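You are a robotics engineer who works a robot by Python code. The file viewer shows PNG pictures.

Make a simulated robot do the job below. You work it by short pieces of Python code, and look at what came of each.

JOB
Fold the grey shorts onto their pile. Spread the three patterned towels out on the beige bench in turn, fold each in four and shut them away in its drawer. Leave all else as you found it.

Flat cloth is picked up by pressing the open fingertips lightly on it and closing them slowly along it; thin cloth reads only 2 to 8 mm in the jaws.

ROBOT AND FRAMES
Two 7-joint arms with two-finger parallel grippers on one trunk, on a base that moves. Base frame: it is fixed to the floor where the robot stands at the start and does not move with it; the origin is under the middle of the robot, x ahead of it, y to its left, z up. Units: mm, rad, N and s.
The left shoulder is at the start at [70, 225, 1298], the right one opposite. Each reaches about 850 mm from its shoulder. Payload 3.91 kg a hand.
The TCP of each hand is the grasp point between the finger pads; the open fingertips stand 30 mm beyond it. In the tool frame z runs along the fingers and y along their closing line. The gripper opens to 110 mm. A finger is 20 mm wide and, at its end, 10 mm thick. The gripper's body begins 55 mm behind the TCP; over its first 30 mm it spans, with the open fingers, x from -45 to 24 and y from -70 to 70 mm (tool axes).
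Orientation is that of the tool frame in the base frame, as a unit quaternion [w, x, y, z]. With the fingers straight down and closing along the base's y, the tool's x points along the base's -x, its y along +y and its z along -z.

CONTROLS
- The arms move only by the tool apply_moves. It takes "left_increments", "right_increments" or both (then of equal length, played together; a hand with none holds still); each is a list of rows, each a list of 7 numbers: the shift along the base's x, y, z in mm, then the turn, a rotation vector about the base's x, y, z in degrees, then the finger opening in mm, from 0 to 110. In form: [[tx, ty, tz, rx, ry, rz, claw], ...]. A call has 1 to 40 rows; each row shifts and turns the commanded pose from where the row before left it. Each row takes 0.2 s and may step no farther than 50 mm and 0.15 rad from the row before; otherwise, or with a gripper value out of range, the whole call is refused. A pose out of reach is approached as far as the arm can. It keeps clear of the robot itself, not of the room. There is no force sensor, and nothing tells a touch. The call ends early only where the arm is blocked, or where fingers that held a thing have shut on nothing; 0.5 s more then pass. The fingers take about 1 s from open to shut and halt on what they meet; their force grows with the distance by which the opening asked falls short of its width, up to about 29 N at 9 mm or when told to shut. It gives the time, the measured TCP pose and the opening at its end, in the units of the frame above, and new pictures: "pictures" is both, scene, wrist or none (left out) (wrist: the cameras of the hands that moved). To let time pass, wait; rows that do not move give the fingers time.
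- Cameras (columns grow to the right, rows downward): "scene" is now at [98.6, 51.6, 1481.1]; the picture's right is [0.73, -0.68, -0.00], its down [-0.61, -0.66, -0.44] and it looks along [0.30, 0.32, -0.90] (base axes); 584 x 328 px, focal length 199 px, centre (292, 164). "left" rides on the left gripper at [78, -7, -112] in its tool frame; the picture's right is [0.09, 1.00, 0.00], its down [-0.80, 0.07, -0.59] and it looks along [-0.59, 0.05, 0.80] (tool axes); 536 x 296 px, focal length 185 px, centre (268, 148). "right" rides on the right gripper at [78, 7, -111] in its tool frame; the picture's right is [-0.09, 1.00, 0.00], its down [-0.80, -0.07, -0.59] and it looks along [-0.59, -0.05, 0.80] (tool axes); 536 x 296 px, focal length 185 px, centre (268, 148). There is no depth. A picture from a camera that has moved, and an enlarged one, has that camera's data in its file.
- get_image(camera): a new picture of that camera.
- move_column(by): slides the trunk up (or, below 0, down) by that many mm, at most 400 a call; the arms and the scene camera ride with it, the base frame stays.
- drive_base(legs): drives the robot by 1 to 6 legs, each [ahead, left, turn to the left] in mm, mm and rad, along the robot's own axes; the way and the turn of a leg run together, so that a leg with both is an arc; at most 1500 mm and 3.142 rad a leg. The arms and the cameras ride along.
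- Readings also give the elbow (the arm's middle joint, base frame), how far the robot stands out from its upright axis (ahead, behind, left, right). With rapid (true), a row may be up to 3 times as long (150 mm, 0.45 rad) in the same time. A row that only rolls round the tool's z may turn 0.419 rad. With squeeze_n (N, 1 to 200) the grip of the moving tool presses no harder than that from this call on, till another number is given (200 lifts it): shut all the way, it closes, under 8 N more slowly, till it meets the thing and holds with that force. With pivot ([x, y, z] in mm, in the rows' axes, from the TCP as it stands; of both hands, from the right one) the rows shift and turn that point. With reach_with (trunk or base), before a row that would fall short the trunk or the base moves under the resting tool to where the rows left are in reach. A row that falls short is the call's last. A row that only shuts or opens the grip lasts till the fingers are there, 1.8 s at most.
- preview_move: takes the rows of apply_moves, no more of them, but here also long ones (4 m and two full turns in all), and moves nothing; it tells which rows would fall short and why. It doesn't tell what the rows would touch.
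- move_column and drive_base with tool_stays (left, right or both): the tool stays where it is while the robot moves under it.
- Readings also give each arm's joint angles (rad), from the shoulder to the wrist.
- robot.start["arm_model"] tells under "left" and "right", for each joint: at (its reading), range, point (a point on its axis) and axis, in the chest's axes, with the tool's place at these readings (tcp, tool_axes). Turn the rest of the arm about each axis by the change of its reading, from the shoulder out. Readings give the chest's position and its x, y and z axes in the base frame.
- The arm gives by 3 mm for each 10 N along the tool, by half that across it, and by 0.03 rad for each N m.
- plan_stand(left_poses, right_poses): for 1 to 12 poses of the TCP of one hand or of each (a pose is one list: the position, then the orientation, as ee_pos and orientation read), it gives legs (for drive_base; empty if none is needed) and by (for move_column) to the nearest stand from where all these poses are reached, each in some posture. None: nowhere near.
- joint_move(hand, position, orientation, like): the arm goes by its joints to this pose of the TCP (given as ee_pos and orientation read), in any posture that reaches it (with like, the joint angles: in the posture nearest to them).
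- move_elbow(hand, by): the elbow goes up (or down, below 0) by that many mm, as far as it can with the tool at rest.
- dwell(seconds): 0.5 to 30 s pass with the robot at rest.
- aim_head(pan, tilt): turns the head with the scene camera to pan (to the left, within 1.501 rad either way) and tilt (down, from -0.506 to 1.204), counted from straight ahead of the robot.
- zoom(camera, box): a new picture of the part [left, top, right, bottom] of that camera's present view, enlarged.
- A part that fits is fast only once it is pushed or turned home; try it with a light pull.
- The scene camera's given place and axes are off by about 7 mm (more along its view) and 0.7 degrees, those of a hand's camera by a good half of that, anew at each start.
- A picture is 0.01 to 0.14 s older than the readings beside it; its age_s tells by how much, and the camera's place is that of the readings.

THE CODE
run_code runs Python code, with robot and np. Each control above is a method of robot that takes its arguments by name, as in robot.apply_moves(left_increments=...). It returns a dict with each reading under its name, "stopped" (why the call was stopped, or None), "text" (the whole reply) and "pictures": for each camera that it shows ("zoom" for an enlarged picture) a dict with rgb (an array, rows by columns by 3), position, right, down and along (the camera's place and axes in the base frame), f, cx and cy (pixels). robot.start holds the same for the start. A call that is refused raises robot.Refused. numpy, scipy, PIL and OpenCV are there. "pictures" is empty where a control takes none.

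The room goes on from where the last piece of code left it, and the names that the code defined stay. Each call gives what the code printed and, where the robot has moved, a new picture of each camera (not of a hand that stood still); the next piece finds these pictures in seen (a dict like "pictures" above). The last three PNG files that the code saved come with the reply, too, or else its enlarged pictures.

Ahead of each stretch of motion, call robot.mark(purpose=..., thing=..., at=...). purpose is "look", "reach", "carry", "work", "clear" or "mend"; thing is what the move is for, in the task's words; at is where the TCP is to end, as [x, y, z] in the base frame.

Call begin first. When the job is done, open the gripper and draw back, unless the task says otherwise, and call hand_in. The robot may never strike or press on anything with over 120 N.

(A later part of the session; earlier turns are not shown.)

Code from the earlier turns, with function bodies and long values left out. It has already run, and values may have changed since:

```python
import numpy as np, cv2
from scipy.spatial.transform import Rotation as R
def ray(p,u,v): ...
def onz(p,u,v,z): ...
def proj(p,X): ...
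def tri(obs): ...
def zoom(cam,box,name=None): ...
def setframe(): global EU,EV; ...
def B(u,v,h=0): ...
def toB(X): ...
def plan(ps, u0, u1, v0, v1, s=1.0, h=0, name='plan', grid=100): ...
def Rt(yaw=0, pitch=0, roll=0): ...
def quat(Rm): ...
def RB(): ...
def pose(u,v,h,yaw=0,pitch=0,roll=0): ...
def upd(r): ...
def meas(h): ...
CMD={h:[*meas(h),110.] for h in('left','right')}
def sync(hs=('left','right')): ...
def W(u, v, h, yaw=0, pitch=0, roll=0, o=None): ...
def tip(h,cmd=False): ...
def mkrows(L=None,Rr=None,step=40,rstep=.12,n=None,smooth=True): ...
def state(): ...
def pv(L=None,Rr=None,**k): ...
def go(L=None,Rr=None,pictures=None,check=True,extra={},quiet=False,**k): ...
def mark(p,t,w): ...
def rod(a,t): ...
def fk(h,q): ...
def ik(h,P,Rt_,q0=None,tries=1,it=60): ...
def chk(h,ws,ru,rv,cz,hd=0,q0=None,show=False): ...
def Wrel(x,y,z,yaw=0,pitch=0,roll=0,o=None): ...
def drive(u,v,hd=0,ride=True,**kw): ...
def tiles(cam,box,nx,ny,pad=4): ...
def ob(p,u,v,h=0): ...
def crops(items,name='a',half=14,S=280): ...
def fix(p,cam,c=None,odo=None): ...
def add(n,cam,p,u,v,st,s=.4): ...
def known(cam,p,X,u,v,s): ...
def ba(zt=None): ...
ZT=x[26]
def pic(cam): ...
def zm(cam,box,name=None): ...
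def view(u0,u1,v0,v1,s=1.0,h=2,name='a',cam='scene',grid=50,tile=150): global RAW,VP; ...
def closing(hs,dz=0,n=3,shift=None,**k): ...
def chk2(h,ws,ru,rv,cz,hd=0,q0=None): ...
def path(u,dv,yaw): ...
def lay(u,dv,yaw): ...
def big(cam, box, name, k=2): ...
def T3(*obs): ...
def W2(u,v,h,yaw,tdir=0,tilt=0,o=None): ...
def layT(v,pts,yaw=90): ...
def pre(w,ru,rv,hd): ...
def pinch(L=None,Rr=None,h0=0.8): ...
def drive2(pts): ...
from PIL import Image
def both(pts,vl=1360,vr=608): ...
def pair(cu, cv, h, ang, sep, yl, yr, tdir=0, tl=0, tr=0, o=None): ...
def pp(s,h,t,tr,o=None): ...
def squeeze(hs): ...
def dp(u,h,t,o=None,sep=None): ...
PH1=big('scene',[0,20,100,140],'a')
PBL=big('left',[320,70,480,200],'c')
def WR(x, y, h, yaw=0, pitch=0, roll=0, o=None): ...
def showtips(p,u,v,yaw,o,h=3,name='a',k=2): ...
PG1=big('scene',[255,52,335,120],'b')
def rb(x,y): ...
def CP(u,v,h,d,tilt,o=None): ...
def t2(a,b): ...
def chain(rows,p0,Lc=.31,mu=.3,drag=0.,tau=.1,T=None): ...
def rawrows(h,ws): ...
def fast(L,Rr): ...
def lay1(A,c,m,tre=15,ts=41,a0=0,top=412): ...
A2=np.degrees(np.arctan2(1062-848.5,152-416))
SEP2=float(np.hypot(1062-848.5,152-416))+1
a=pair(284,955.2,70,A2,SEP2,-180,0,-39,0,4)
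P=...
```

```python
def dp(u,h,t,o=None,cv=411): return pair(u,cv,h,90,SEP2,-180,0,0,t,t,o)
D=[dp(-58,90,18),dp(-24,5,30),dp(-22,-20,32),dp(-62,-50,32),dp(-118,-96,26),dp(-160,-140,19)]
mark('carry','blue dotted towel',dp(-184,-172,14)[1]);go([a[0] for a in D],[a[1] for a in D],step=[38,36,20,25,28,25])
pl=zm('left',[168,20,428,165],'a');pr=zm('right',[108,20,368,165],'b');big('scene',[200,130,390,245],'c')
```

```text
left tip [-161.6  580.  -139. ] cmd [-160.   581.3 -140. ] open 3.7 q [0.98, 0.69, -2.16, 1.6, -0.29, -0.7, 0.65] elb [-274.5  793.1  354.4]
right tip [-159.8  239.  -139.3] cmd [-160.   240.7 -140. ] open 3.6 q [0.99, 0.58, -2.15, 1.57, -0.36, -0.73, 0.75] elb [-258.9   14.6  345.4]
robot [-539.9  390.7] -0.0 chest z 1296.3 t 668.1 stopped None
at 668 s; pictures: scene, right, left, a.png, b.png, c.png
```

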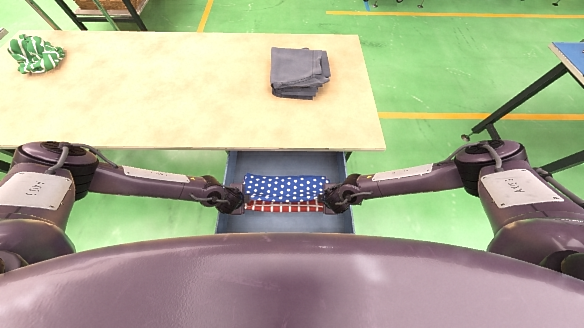

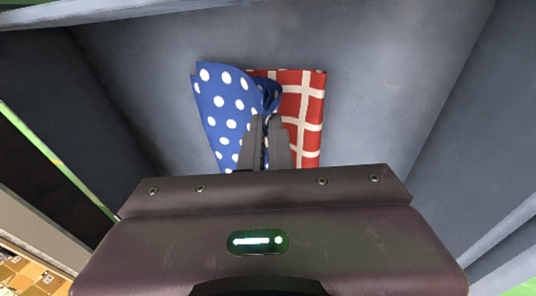

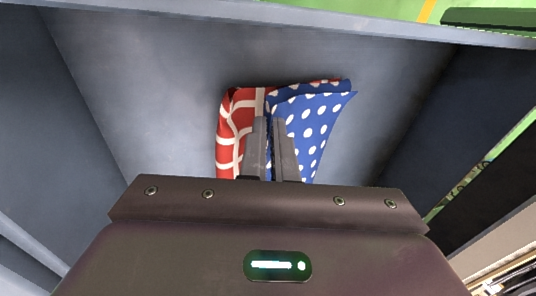

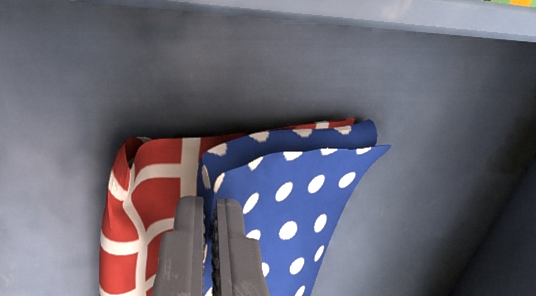

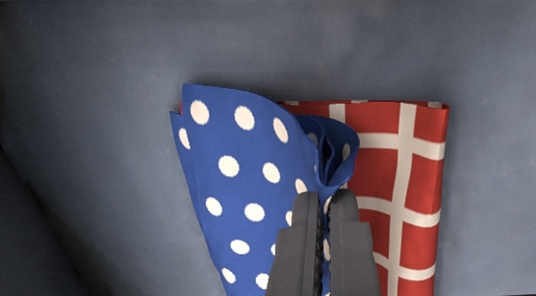

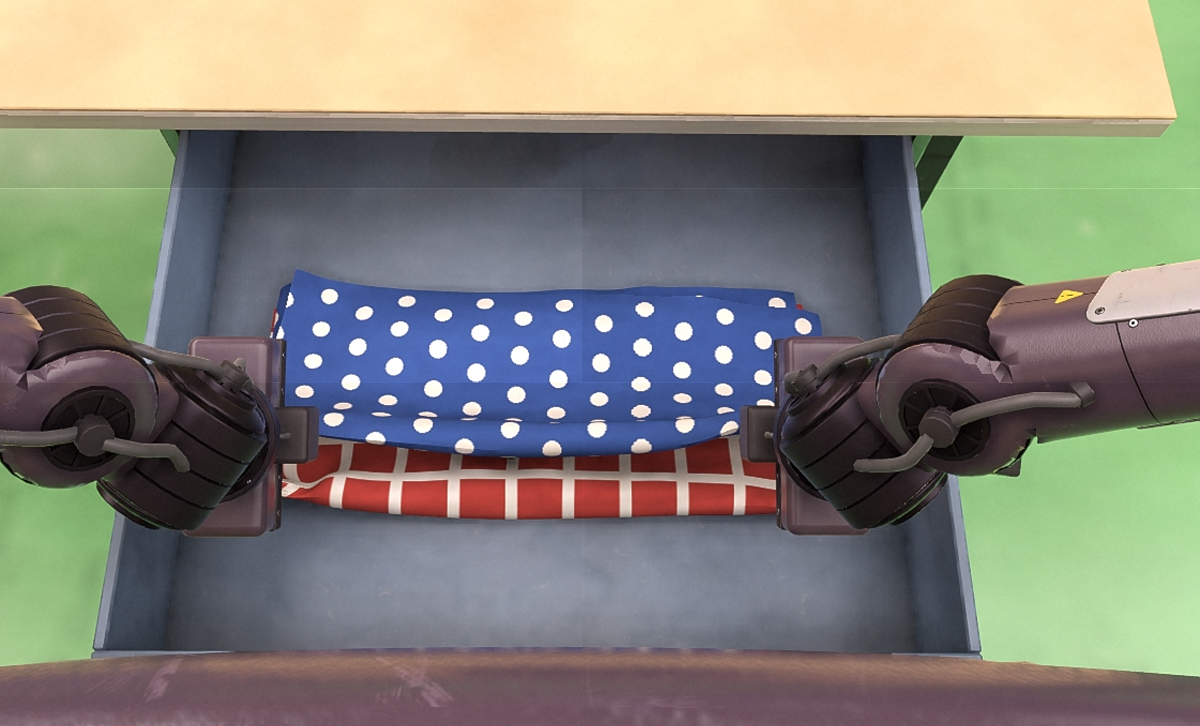

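```python
D=[dp(-187,-170,14)]
go([a[0] for a in D],[a[1] for a in D],step=14,quiet=True)
D=[dp(-189,-170,13,18),dp(-203,-163,6,28),dp(-207,-138,3,32),dp(-195,-40,3,36)]
mark('clear','blue dotted towel',D[-1][1]);go([a[0] for a in D],[a[1] for a in D],n=[3,2,2,3])
pl=zm('left',[148,20,448,185],'a');pr=zm('right',[98,20,398,185],'b');ps=big('scene',[200,130,390,245],'c')
```

```text
left tip [-196.7  579.9  -39.3] cmd [-195.   581.3  -40. ] open 34.7 q [1.19, 0.82, -2.0, 1.88, -0.91, -0.5, 0.95] elb [-270.6  821.9  408.4]
right tip [-195.3  239.4  -40.4] cmd [-195.   240.7  -40. ] open 34.5 q [1.17, 0.69, -1.98, 1.84, -0.96, -0.51, 1.06] elb [-249.4  -13.3  396.4]
robot [-539.9  390.7] -0.0 chest z 1296.3 t 672.7 stopped None
at 673 s; pictures: scene, right, left, a.png, b.png, c.png
```

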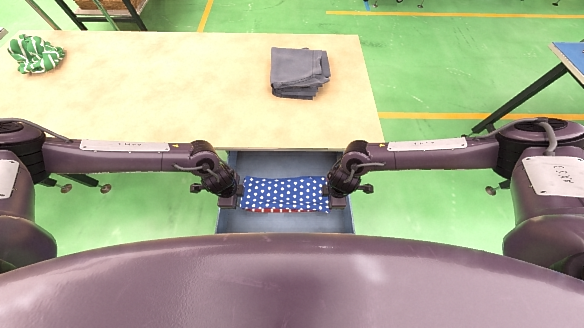

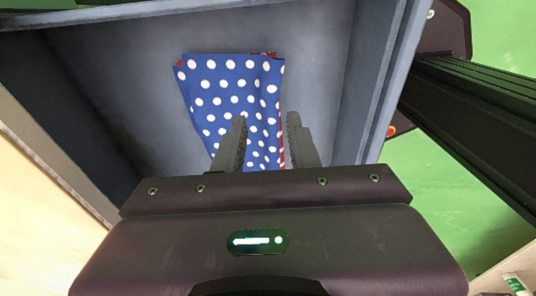

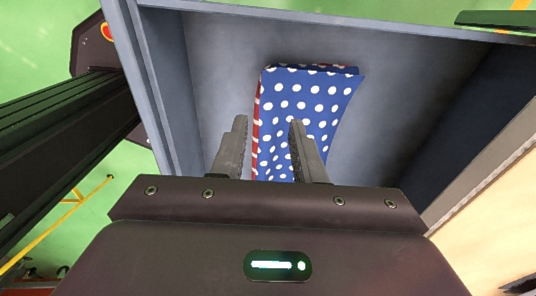

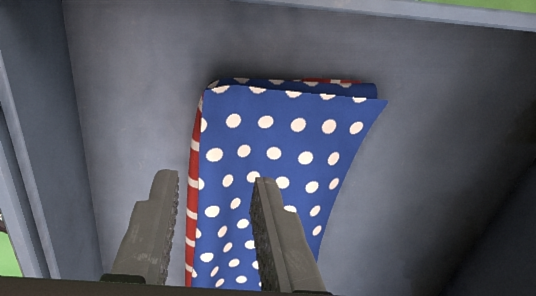

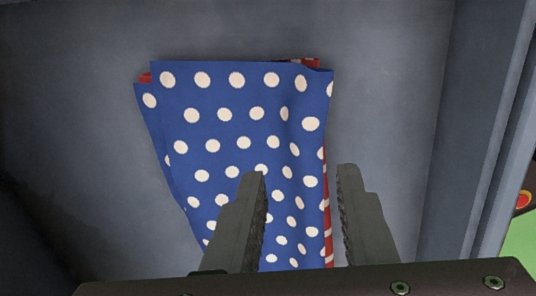

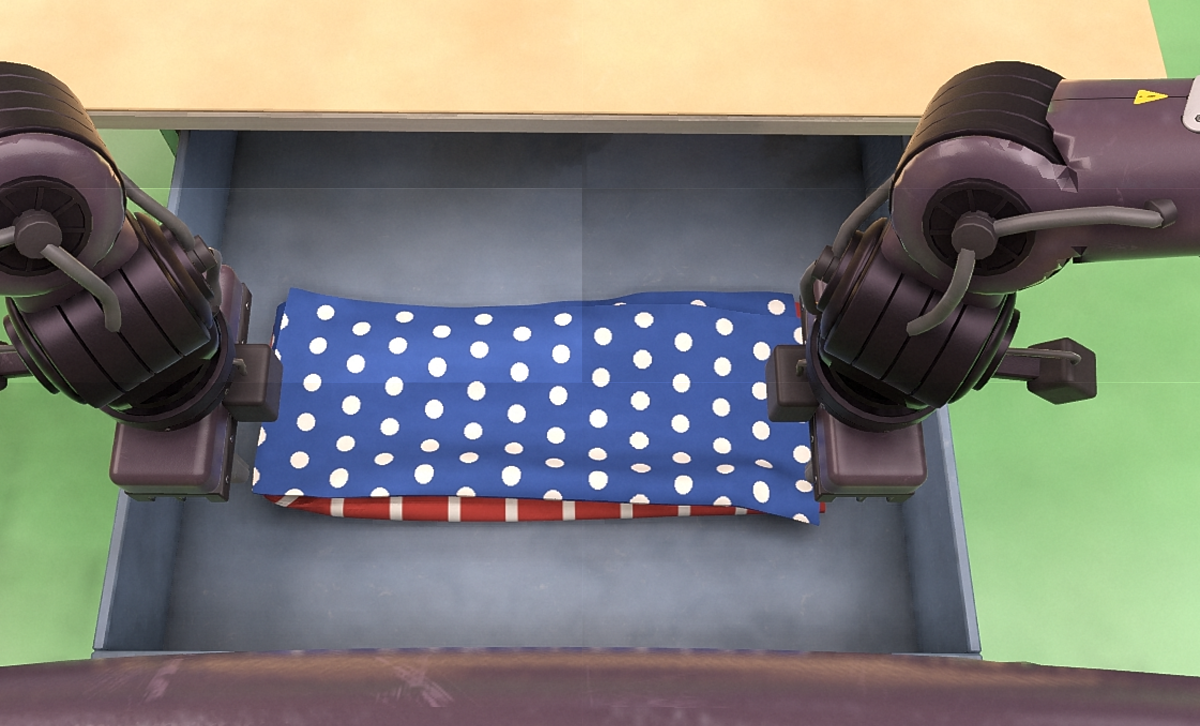

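```python
print('L near',T3((ps,251,491),(pl,203,91)),'L far',T3((ps,290,288),(pl,389,101)),'Ldot',T3((ps,326,312),(pl,356,127)),T3((ps,300,459),(pl,234,121)))
print('R near',T3((ps,818,525),(pr,334,71)),'Rdot',T3((ps,761,491),(pr,311,124)),T3((ps,762,351),(pr,192,115)),T3((ps,776,307),(pr,149,100)))
L=[W(-195,620,60,-90,3,0,36),W(-150,670,170,-95,3,0,36)];Rr=[W(-180,225,60,88,3,0,36),W(-110,190,170,80,3,0,36)]
mark('reach','green striped towel',W(400,1685,2,56));go(L,Rr,quiet=True)
drive2([(-390,850,0.05),(-190,1500,0.22)])
PG2=big('scene',[240,85,350,185],'a')
```

```text
L near (array([-200.,  598., -157.]), array([1., 1.])) L far (array([ -43.,  594., -180.]), array([0.9, 0.9])) Ldot (array([ -58.,  567., -190.]), array([0.5, 0.5])) (array([-173.,  572., -175.]), array([1.4, 1.4]))
R near (array([-217.,  216., -181.]), array([0.4, 0.4])) Rdot (array([-196.,  254., -173.]), array([0., 0.])) (array([ -88.,  245., -190.]), array([0.6, 0.6])) (array([ -50.,  231., -197.]), array([0.4, 0.4]))
left tip [ 141.1 1851.4  171.4] cmd [ 141.1 1851.4  171.4] open 34.7 q [1.72, 1.21, -1.86, 2.17, -1.39, -0.08, 0.85] elb [ -96.6 2026.7  510.4]
right tip [ 281.7 1390.5  169.5] cmd [ 281.7 1390.5  169.5] open 34.5 q [1.82, 0.86, -1.99, 2.04, -1.28, -0.01, 1.32] elb [ 180.  1124.   541.4]
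robot [-174.7 1498.5] 0.215 chest z 1295.5 t 681.2 stopped None
at 681 s; pictures: scene, right, left, a.png
```

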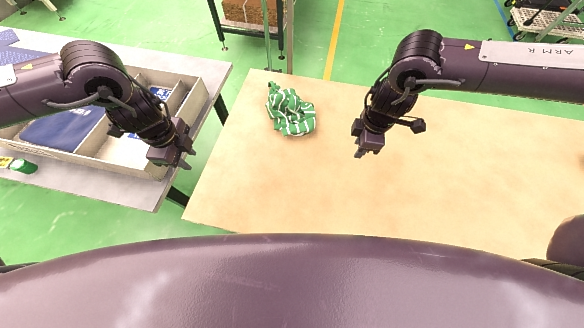

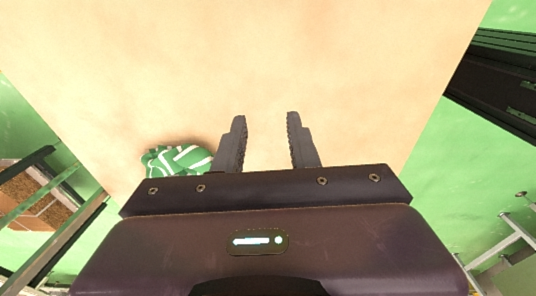

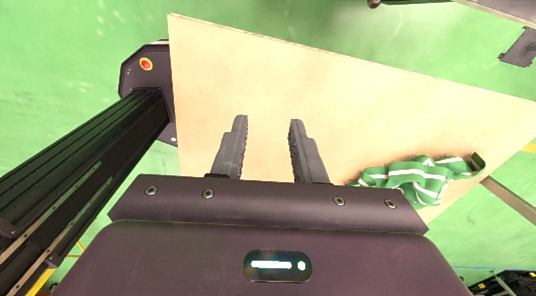

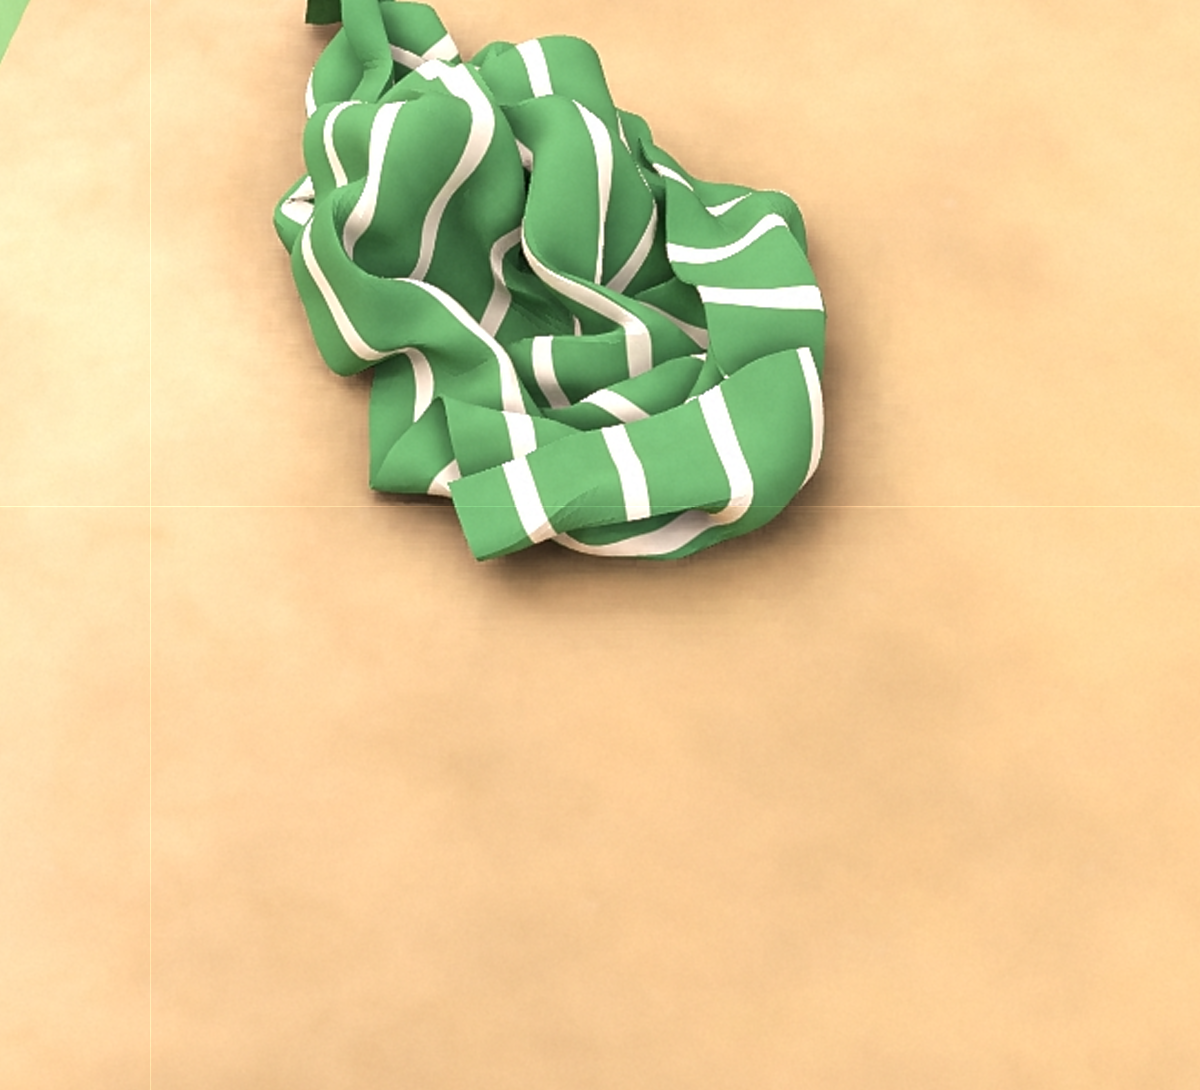

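```python
PG2=big('scene',[252,76,328,144],'a');PGL=big('left',[335,135,505,215],'b');PGR=big('right',[128,130,228,185],'c')
```

```text
at 681 s; pictures: a.png, b.png, c.png
```

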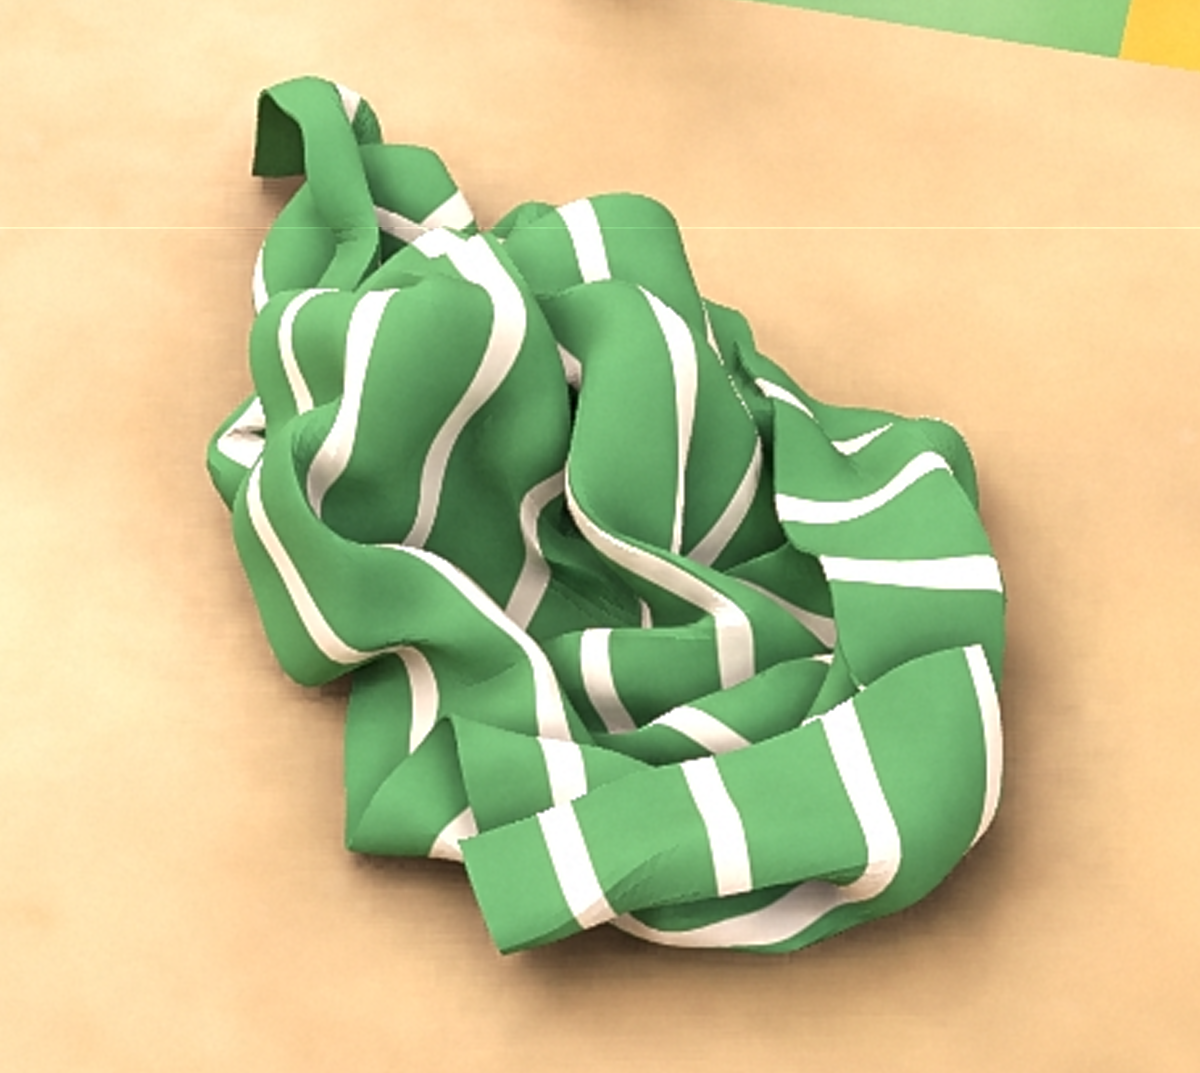

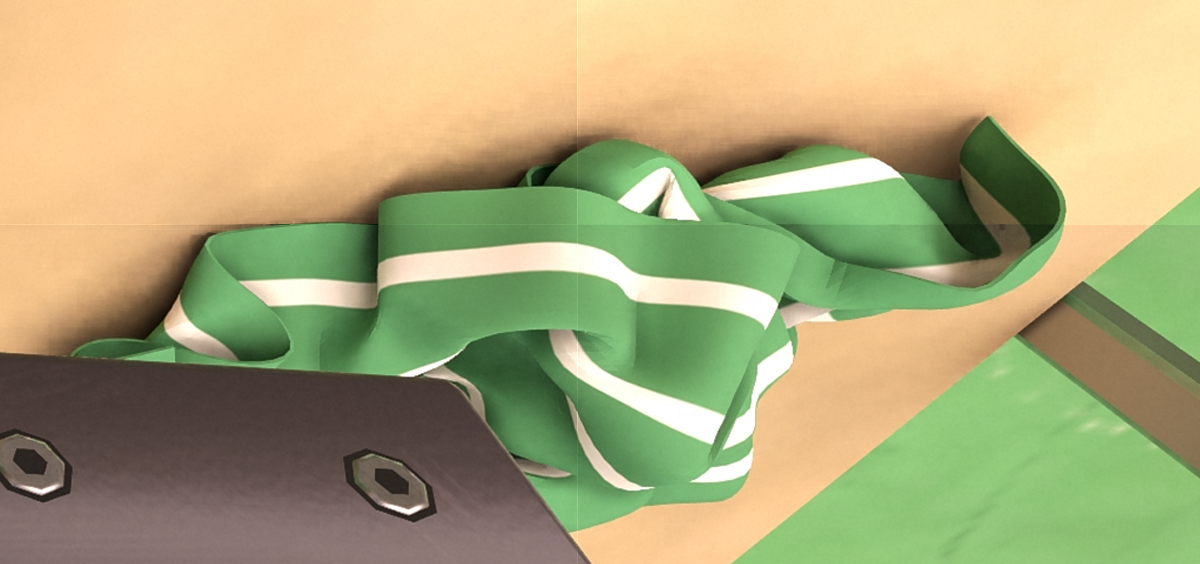

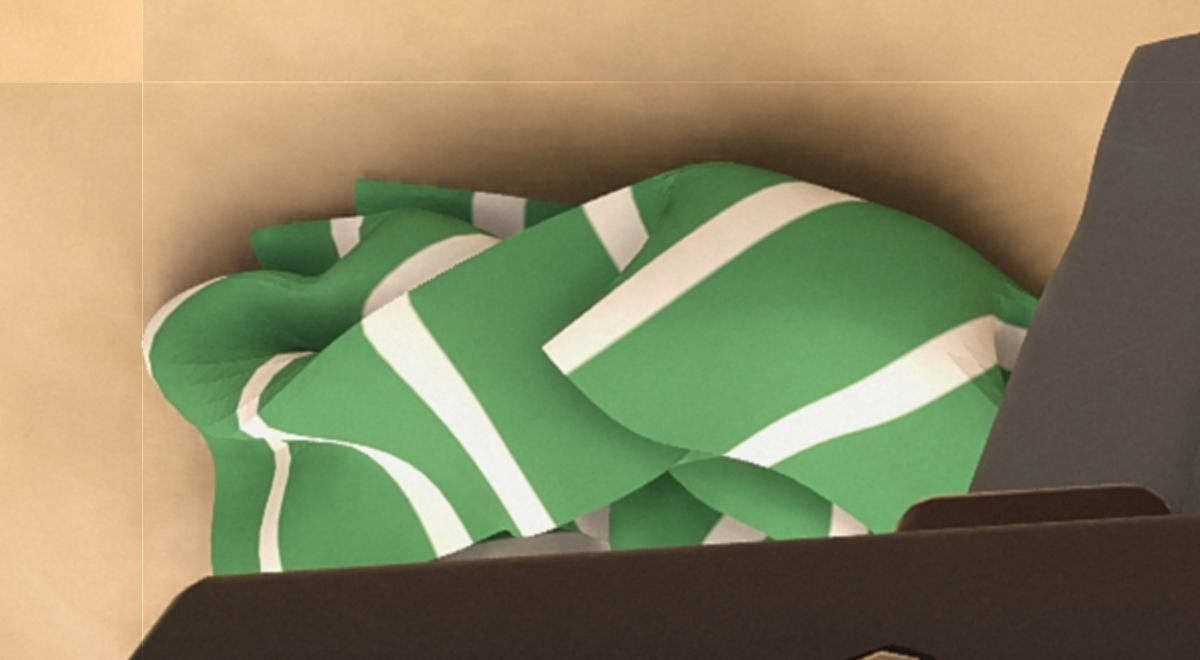

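```python
print('corner',T3((PG2,462,840),(PGL,174,347)),T3((PG2,462,840),(PBL,1116,762)),T3((PG1,358,785),(PBL,1116,762)))
print('fold',T3((PG2,502,950),(PBL,975,770)),T3((PG2,502,950),(PGL,72,355)))
print('stripe1 top',T3((PG2,555,808),(PBL,1107,838)),T3((PG2,555,808),(PH1,385,528)))
print('stripe2 top',T3((PG2,698,760),(PH1,456,506)),T3((PG2,698,760),(PGR,850,520)))
print('stripe3 top',T3((PG2,838,708),(PH1,585,440)),T3((PG2,838,708),(PGR,745,460)))
print('stripe4 top',T3((PG2,975,646),(PGR,555,360)))
print('2nd peak',T3((PG2,450,716),(PGL,290,348)))
print('low left',T3((PG2,346,848),(PGL,210,237)))
print('far corner',T3((PG2,252,176),(PGL,988,118)),T3((PG2,262,92),(PGL,1060,200)))
Image.fromarray(cv2.resize(PBL['rgb'][600:975,800:1200],None,fx=2.6,fy=2.6,interpolation=cv2.INTER_CUBIC)).save('a.png')
```

```text
corner (array([ 410., 1658.,   25.]), array([0.4, 0.4])) (array([ 409., 1657.,   26.]), array([0.9, 0.9])) (array([ 408., 1658.,   27.]), array([1.1, 1.1]))
fold (array([ 385., 1641.,   16.]), array([1.2, 1.2])) (array([ 385., 1642.,   17.]), array([0.6, 0.6]))
stripe1 top (array([ 418., 1635.,   34.]), array([0.7, 0.7])) (array([ 415., 1635.,   38.]), array([1., 1.]))
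stripe2 top (array([ 425., 1603.,   47.]), array([6., 6.])) (array([ 457., 1606.,   16.]), array([1.3, 1.3]))
stripe3 top (array([ 456., 1570.,   47.]), array([0.1, 0.1])) (array([ 461., 1571.,   38.]), array([1.3, 1.3]))
stripe4 top (array([ 480., 1540.,   47.]), array([1.6, 1.6]))
2nd peak (array([ 444., 1669.,   31.]), array([0.3, 0.3]))
low left (array([ 415., 1691.,    6.]), array([0.2, 0.2]))
far corner (array([ 644., 1779.,    7.]), array([0.6, 0.6])) (array([ 642., 1772.,   40.]), array([1.6, 1.6]))
at 681 s; pictures: a.png
```

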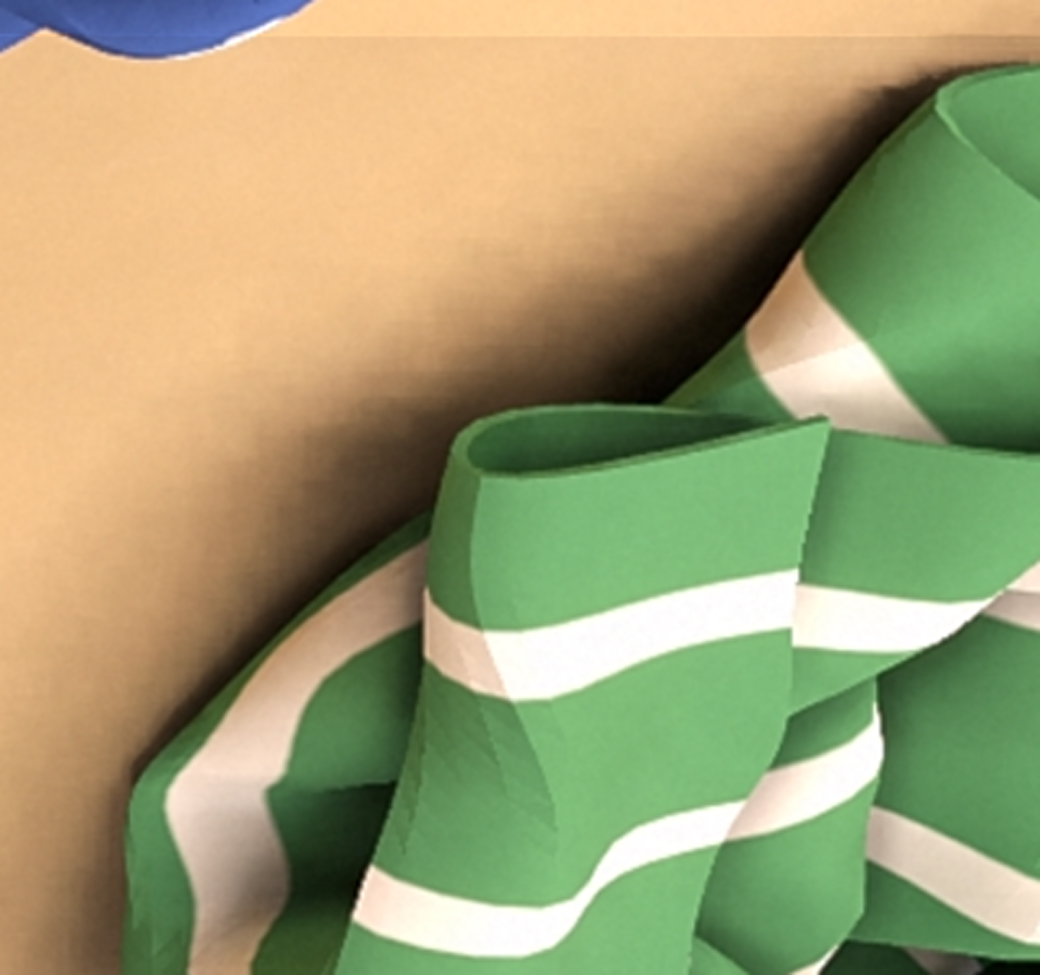

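```python
Rr=[W(330,1520,130,58,8,0,44),W(392,1622,72,34,10,0,44)]
t=pv(None,Rr+[W(403,1632,4,34,8,0,44)])
if 'fall short' not in t:
    mark('reach','green striped towel',W(403,1632,4,34,8));go(None,Rr)
    PGR=big('right',[150,30,390,175],'a')
```

```text
12 rows: every row is in reach
left tip [ 141.3 1853.5  170.6] cmd [ 141.1 1851.4  171.4] open 34.7 q [1.73, 1.21, -1.85, 2.17, -1.4, -0.08, 0.86] elb [ -96.6 2026.7  508.4]
right tip [ 392.7 1623.2   72.3] cmd [ 392. 1622.   72.] open 43.5 q [1.46, -0.01, -1.9, 0.96, -1.18, -0.08, 2.19] elb [ 221.6 1376.6  456.4]
robot [-174.7 1498.8] 0.215 chest z 1292.9 t 684.3 stopped None
at 684 s; pictures: scene, right, a.png
```

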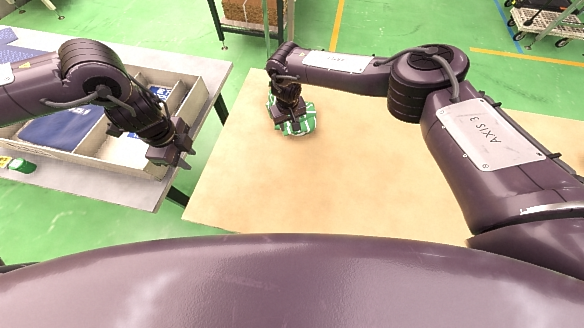

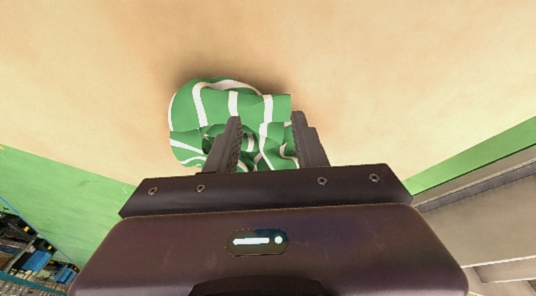

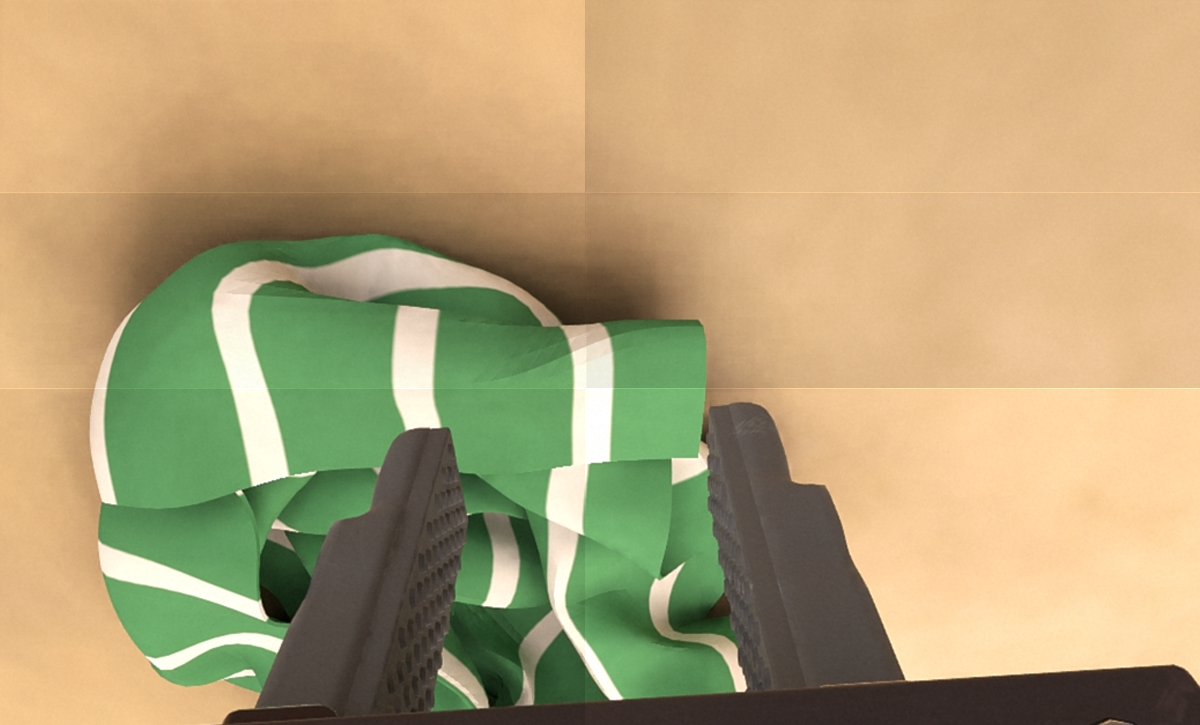

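```python
print(T3((PG2,462,840),(PGR,699,458)),T3((PG2,502,950),(PGR,702,321)),T3((PG2,555,808),(PGR,598,462)),T3((PG2,598,905),(PGR,594,345)))
lv=np.array([24,17.]);lv/=np.linalg.norm(lv);sv=np.array([lv[1],-lv[0]]);E=np.array([396,1649.])
yawg=np.degrees(np.arctan2(lv[1],lv[0]))
def SC(s,h,t=32,tl=8,o=None,l=0):
    q=E+s*sv+l*lv;Rm=RB()@R.from_euler('z',yawg,degrees=True).as_matrix()@Rt(0,tl,-t)
    return (B(q[0],q[1],h)-30*Rm[:,2],Rm,o)
w=SC(18,18);print(yawg,np.round(RB().T@w[1],2))
Rr=[SC(-4,46,o=36),SC(8,26,o=36),SC(17,18,o=36)]
t=pv(None,Rr)
```

```text
(array([ 408., 1657.,   28.]), array([0.5, 0.5])) (array([ 381., 1640.,   23.]), array([0.7, 0.7])) (array([ 413., 1634.,   40.]), array([0.8, 0.8])) (array([ 384., 1617.,   47.]), array([0.7, 0.7]))
35.3112134396332 [[-0.8 -0.4  0.4]
 [-0.6  0.7 -0.4]
 [-0.1 -0.5 -0.8]]
6 rows: every row is in reach
at 684 s; pictures: scene
```

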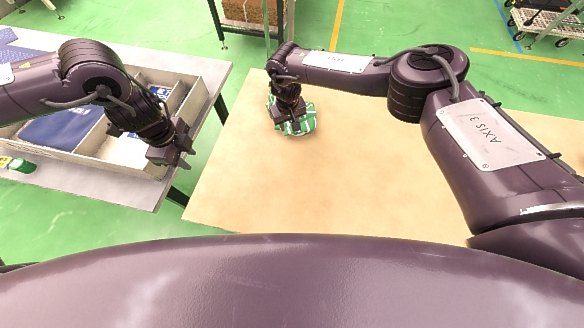

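```python
E=np.array([395,1648.5]);TT=43;OO=50
def SQ(s,h,o=OO,oo=OO): return SC(s+np.cos(np.radians(TT))*oo/2,h+np.sin(np.radians(TT))*oo/2,TT,11,o,-1)
Rr=[SQ(-22,40),SQ(-7,13),SQ(6,11.5)]
t=pv(None,Rr+[SQ(8,30),SQ(12,52),SQ(26,48)])
if 'fall short' not in t:
    mark('reach','green striped towel',Rr[-1]);go(None,Rr,step=[35,14,7])
    PGR=zm('right',[188,60,368,161],'a');zm('scene',[252,100,328,144],'b');zm('left',[320,135,440,202],'c')
```

```text
11 rows: right hand would fall short: row 6 (row 6: the arm would meet the robot's body; short by 7.0 mm and 0.105 rad; another posture of the arm reaches the last pose; with reach_with the robot looks for a place from which the rows are in reach)
at 684 s; pictures: scene
```

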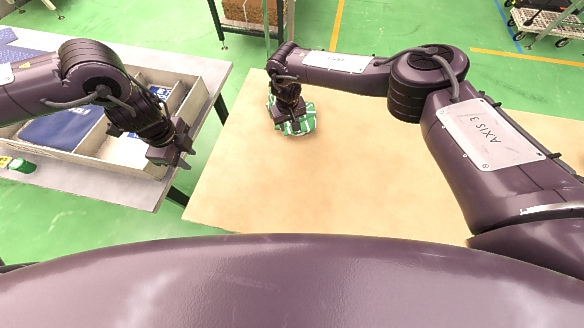

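```python
for TT,TL in((40,11),(37,11),(40,6),(37,6),(34,8)):
    def SQ(s,h,o=OO,oo=OO): return SC(s+np.cos(np.radians(TT))*oo/2,h+np.sin(np.radians(TT))*oo/2,TT,TL,o,-1)
    print(TT,TL,end=' ');pv(None,[SQ(-18,40),SQ(-7,13),SQ(6,11.5),SQ(8,30),SQ(12,52),SQ(26,48)],step=[35,14,7,20,20,20])
```

```text
40 11 14 rows: right hand would fall short: row 7 (row 7: the arm would meet the robot's body; short by 12.0 mm and 0.0 rad; another posture of the arm reaches the last pose; with reach_with the robot looks for a place from which the rows are in reach)
37 11 14 rows: every row is in reach
40 6 14 rows: right hand would fall short: row 5 (row 5: the arm would meet the robot's body; short by 6.0 mm and 0.105 rad; another posture of the arm reaches the last pose; with reach_with the robot looks for a place from which the rows are in reach)
37 6 14 rows: right hand would fall short: row 5, 6, 7 (row 5: the arm would meet the robot's body; short by 3.0 mm and 0.052 rad; another posture of the arm reaches the last pose; with reach_with the robot looks for a place from which the rows are in reach)
34 8 14 rows: every row is in reach
at 684 s; pictures: scene
```

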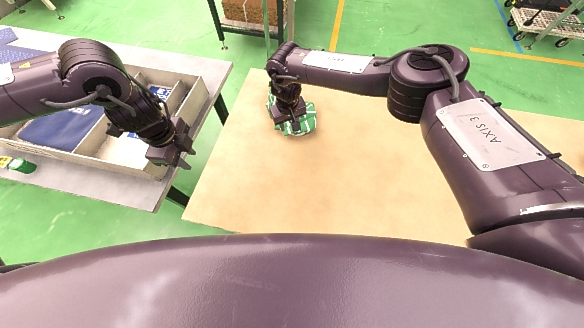

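```python
def SQ(s,h,t=37,o=60): return SC(s+np.cos(np.radians(t))*o/2,h+np.sin(np.radians(t))*o/2,t,11,o,-1)
Rr=[SQ(-18,40),SQ(-7,13),SQ(6,10.5)]
t=pv(None,Rr+[SQ(8,30),SQ(12,54,40),SQ(26,50,42)],step=[35,14,7,20,20,20])
if 'fall short' not in t:
    mark('reach','green striped towel',Rr[-1]);go(None,Rr,step=[35,14,7])
    PGR=zm('right',[188,60,368,161],'a');zm('scene',[252,100,328,144],'b');zm('left',[320,135,440,202],'c')
```

```text
14 rows: every row is in reach
left tip [ 141.3 1853.7  170.5] cmd [ 141.1 1851.4  171.4] open 34.7 q [1.72, 1.21, -1.86, 2.17, -1.39, -0.09, 0.86] elb [ -95.6 2026.5  510.4]
right tip [ 412.  1624.4   29.5] cmd [ 411.5 1623.5   28.6] open 59.5 q [0.89, -0.21, -1.13, 0.65, -0.54, -1.47, 1.11] elb [ 142.8 1420.4  321.4]
robot [-174.7 1498.8] 0.215 chest z 1296.0 t 689.5 stopped None
at 689 s; pictures: scene, right, a.png, b.png, c.png
```

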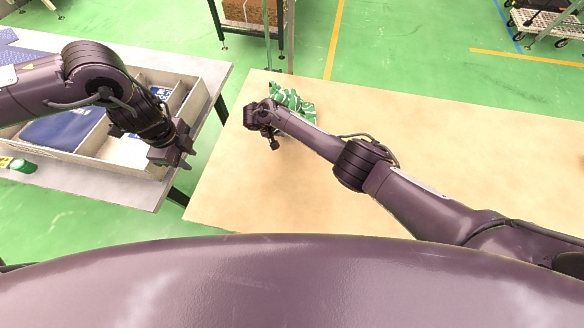

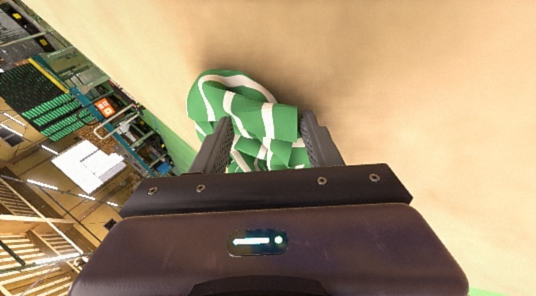

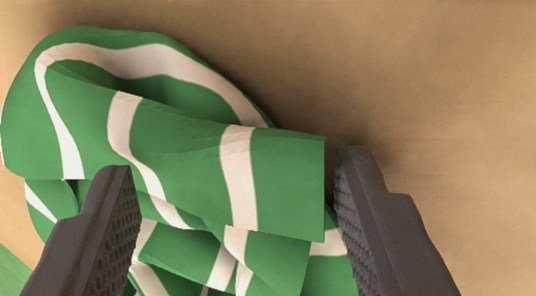

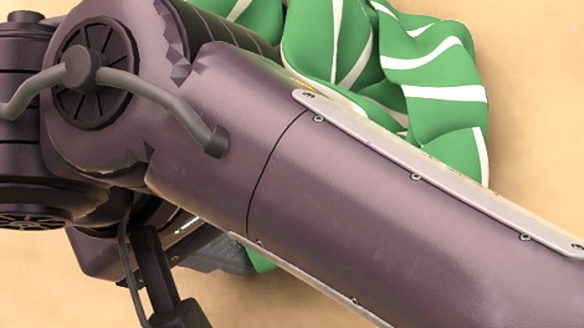

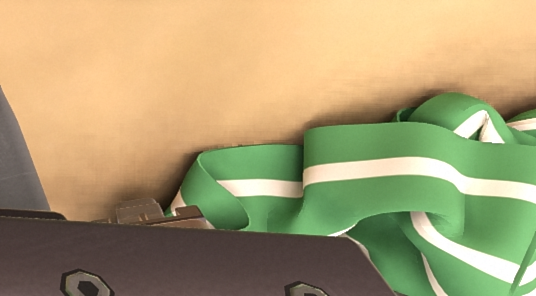

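```python
for nm,q in(('corner',(408,1657,28)),('fold',(381,1640,23)),('s1',(413,1634,40))): print(nm,np.round(proj(PGR,B(*q))))
Pt,Rt_=CMD['right'][0],CMD['right'][1]
def ray(p,x,y):
    d=p['along']+p['right']*(x-p['cx'])/p['f']+p['down']*(y-p['cy'])/p['f'];return p['position'],d/np.linalg.norm(d)
o1,d1=ray(PGR,324,242);o2,d2=ray(PGR,325,136)
for h in(14,18,22,26,30):
    a=onz(PGR,324,242,ZT+h);b=onz(PGR,325,136,ZT+h-6)
    print(h,np.round(toB(a)),np.round(toB(b)),'len',round(np.linalg.norm(a-b),1),'tool',np.round(Rt_.T@(a-Pt)),np.round(Rt_.T@(b-Pt)))
ps=zm('scene',[262,118,318,150],'b')
print(T3((ps,208,190),(PGR,325,136)))
```

```text
corner [326. 250.]
fold [331. 153.]
s1 [238. 233.]
14 [ 424. 1657.   14.] [ 393. 1635.    8.] len 38.7 tool [-26.  28.  34.] [12. 27. 33.]
18 [ 419. 1656.   18.] [ 389. 1635.   12.] len 37.2 tool [-23.  27.  29.] [15. 27. 27.]
22 [ 414. 1656.   22.] [ 385. 1636.   16.] len 35.6 tool [-19.  26.  23.] [17. 26. 22.]
26 [ 408. 1655.   26.] [ 381. 1636.   20.] len 34.0 tool [-15.  25.  18.] [19. 25. 17.]
30 [ 403. 1655.   30.] [ 377. 1636.   24.] len 32.5 tool [-11.  25.  12.] [22. 25. 12.]
(array([ 356., 1641.,   50.]), array([5.3, 5.3]))
at 689 s; pictures: b.png
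```

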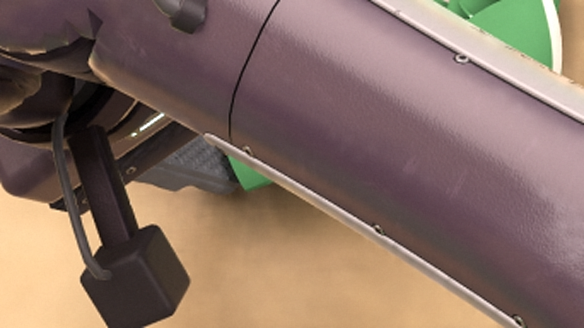

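```python
Rr=[SQ(11,13),SQ(13,32),SQ(16,52,40,52),SQ(27,49,42,44)]
t=pv(None,Rr,step=[7,14,14,8])
if 'fall short' not in t:
    go(None,Rr,step=[7,14,14,8])
    PGR=zm('right',[188,60,368,161],'a');ps=zm('scene',[252,105,328,149],'b');zm('left',[320,135,440,202],'c')
```

```text
7 rows: every row is in reach
left tip [ 141.5 1853.7  170.5] cmd [ 141.1 1851.4  171.4] open 34.7 q [1.72, 1.21, -1.86, 2.17, -1.39, -0.09, 0.86] elb [ -95.6 2026.5  510.4]
right tip [ 420.  1613.2   64.5] cmd [ 419.2 1612.5   63.7] open 43.5 q [0.9, -0.18, -1.11, 0.73, -0.58, -1.6, 1.12] elb [ 148.7 1413.3  323.4]
robot [-174.7 1498.8] 0.215 chest z 1296.0 t 691.3 stopped None
at 691 s; pictures: scene, right, a.png, b.png, c.png
```

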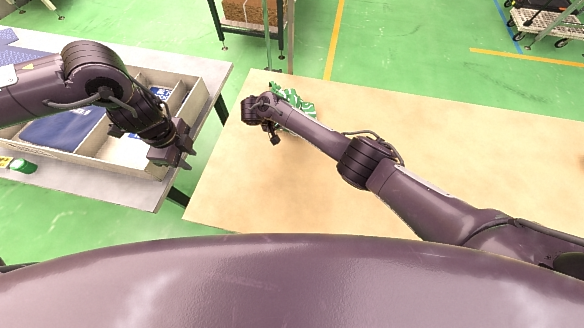

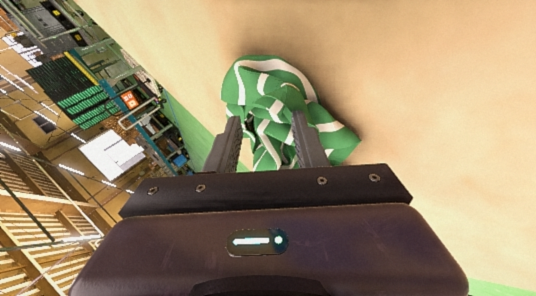

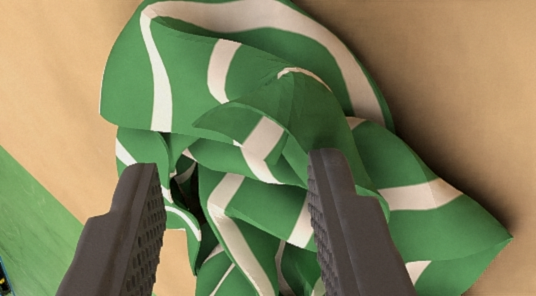

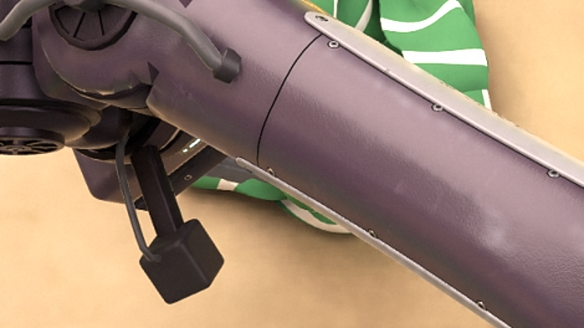

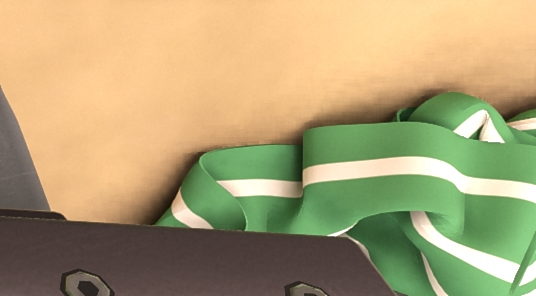

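```python
PGR=big('right',[225,68,335,150],'a');print(np.round(toB(PGR['position'])))
Pt,Rt_=CMD['right'][0],CMD['right'][1]
for nm,(x,y) in(('corner',(300,375)),('edge',(450,280)),('edge2',(620,380))):
    for h in(45,55,65,75):
        a=onz(PGR,x,y,ZT+h);print(nm,h,np.round(toB(a)),np.round(Rt_.T@(a-Pt)))
```

```text
[ 281. 1640.  149.]
corner 45 [ 439. 1583.   45.] [  5. -14.  67.]
corner 55 [ 423. 1588.   55.] [ 12. -12.  50.]
corner 65 [ 408. 1594.   65.] [ 19. -10.  32.]
corner 75 [ 393. 1599.   75.] [26. -8. 15.]
edge 45 [ 413. 1593.   45.] [20.  1. 49.]
edge 55 [ 400. 1598.   55.] [25.  2. 34.]
edge 65 [ 387. 1602.   65.] [31.  3. 18.]
edge 75 [ 375. 1607.   75.] [37.  3.  2.]
edge2 45 [ 408. 1610.   45.] [14. 15. 39.]
edge2 55 [ 396. 1613.   55.] [20. 14. 24.]
edge2 65 [ 383. 1616.   65.] [27. 13.  9.]
edge2 75 [ 371. 1619.   75.] [33. 13. -5.]
at 691 s; pictures: a.png
```

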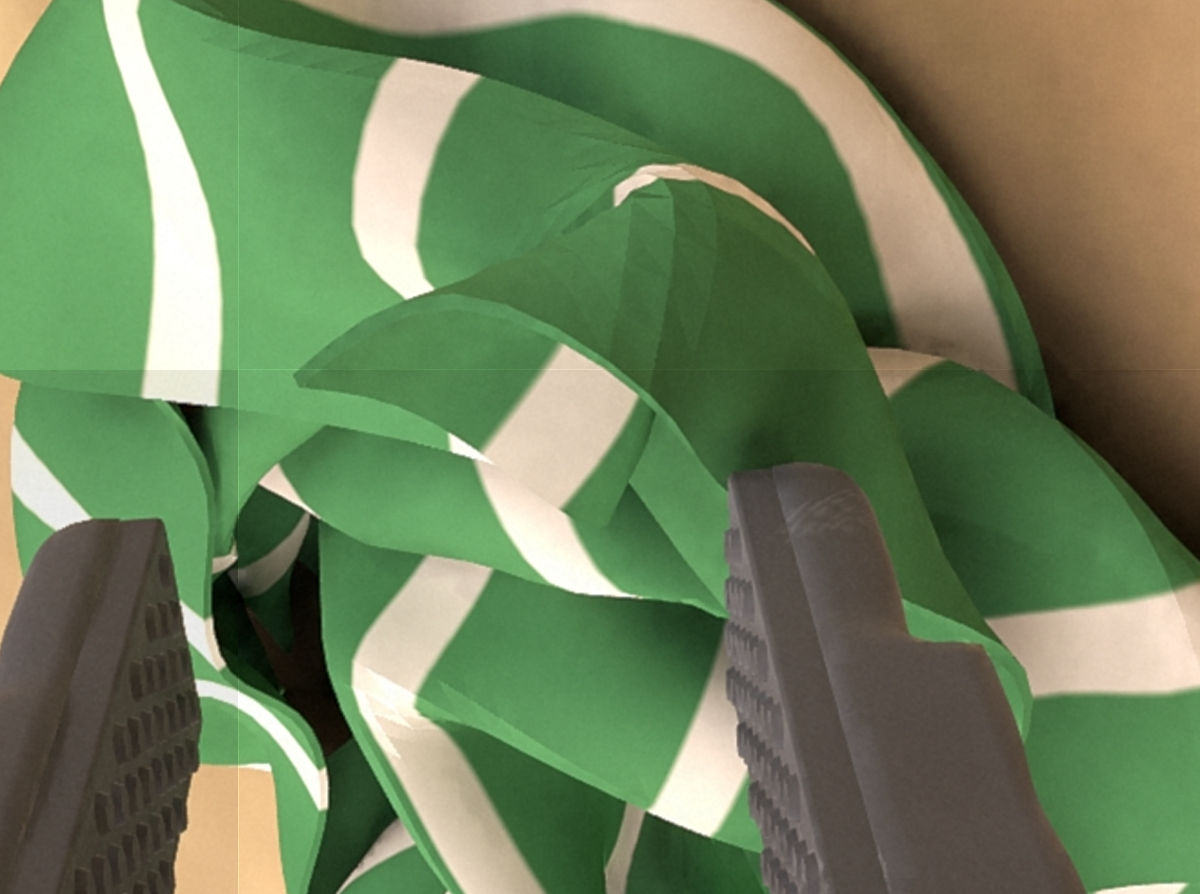

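```python
PGR0=PGR
Rr=[SQ(20,66,36,40),W(402,1600,102,55,8,-6,36)]
t=pv(None,Rr)
if 'fall short' not in t:
    go(None,Rr,step=20)
    PGR=big('right',[205,58,335,150],'a');ps=big('scene',[268,105,324,145],'b')
```

```text
7 rows: every row is in reach
left tip [ 141.4 1853.5  170.6] cmd [ 141.1 1851.4  171.4] open 34.7 q [1.72, 1.21, -1.86, 2.17, -1.39, -0.08, 0.86] elb [ -95.6 2026.5  510.4]
right tip [ 401.8 1600.2  102.2] cmd [ 402. 1600.  102.] open 36.6 q [0.74, -0.22, -0.22, 0.96, -1.14, -1.75, 0.69] elb [ 127.  1404.8  293.4]
robot [-174.7 1498.8] 0.215 chest z 1295.1 t 693.2 stopped None
at 693 s; pictures: scene, right, a.png, b.png
```

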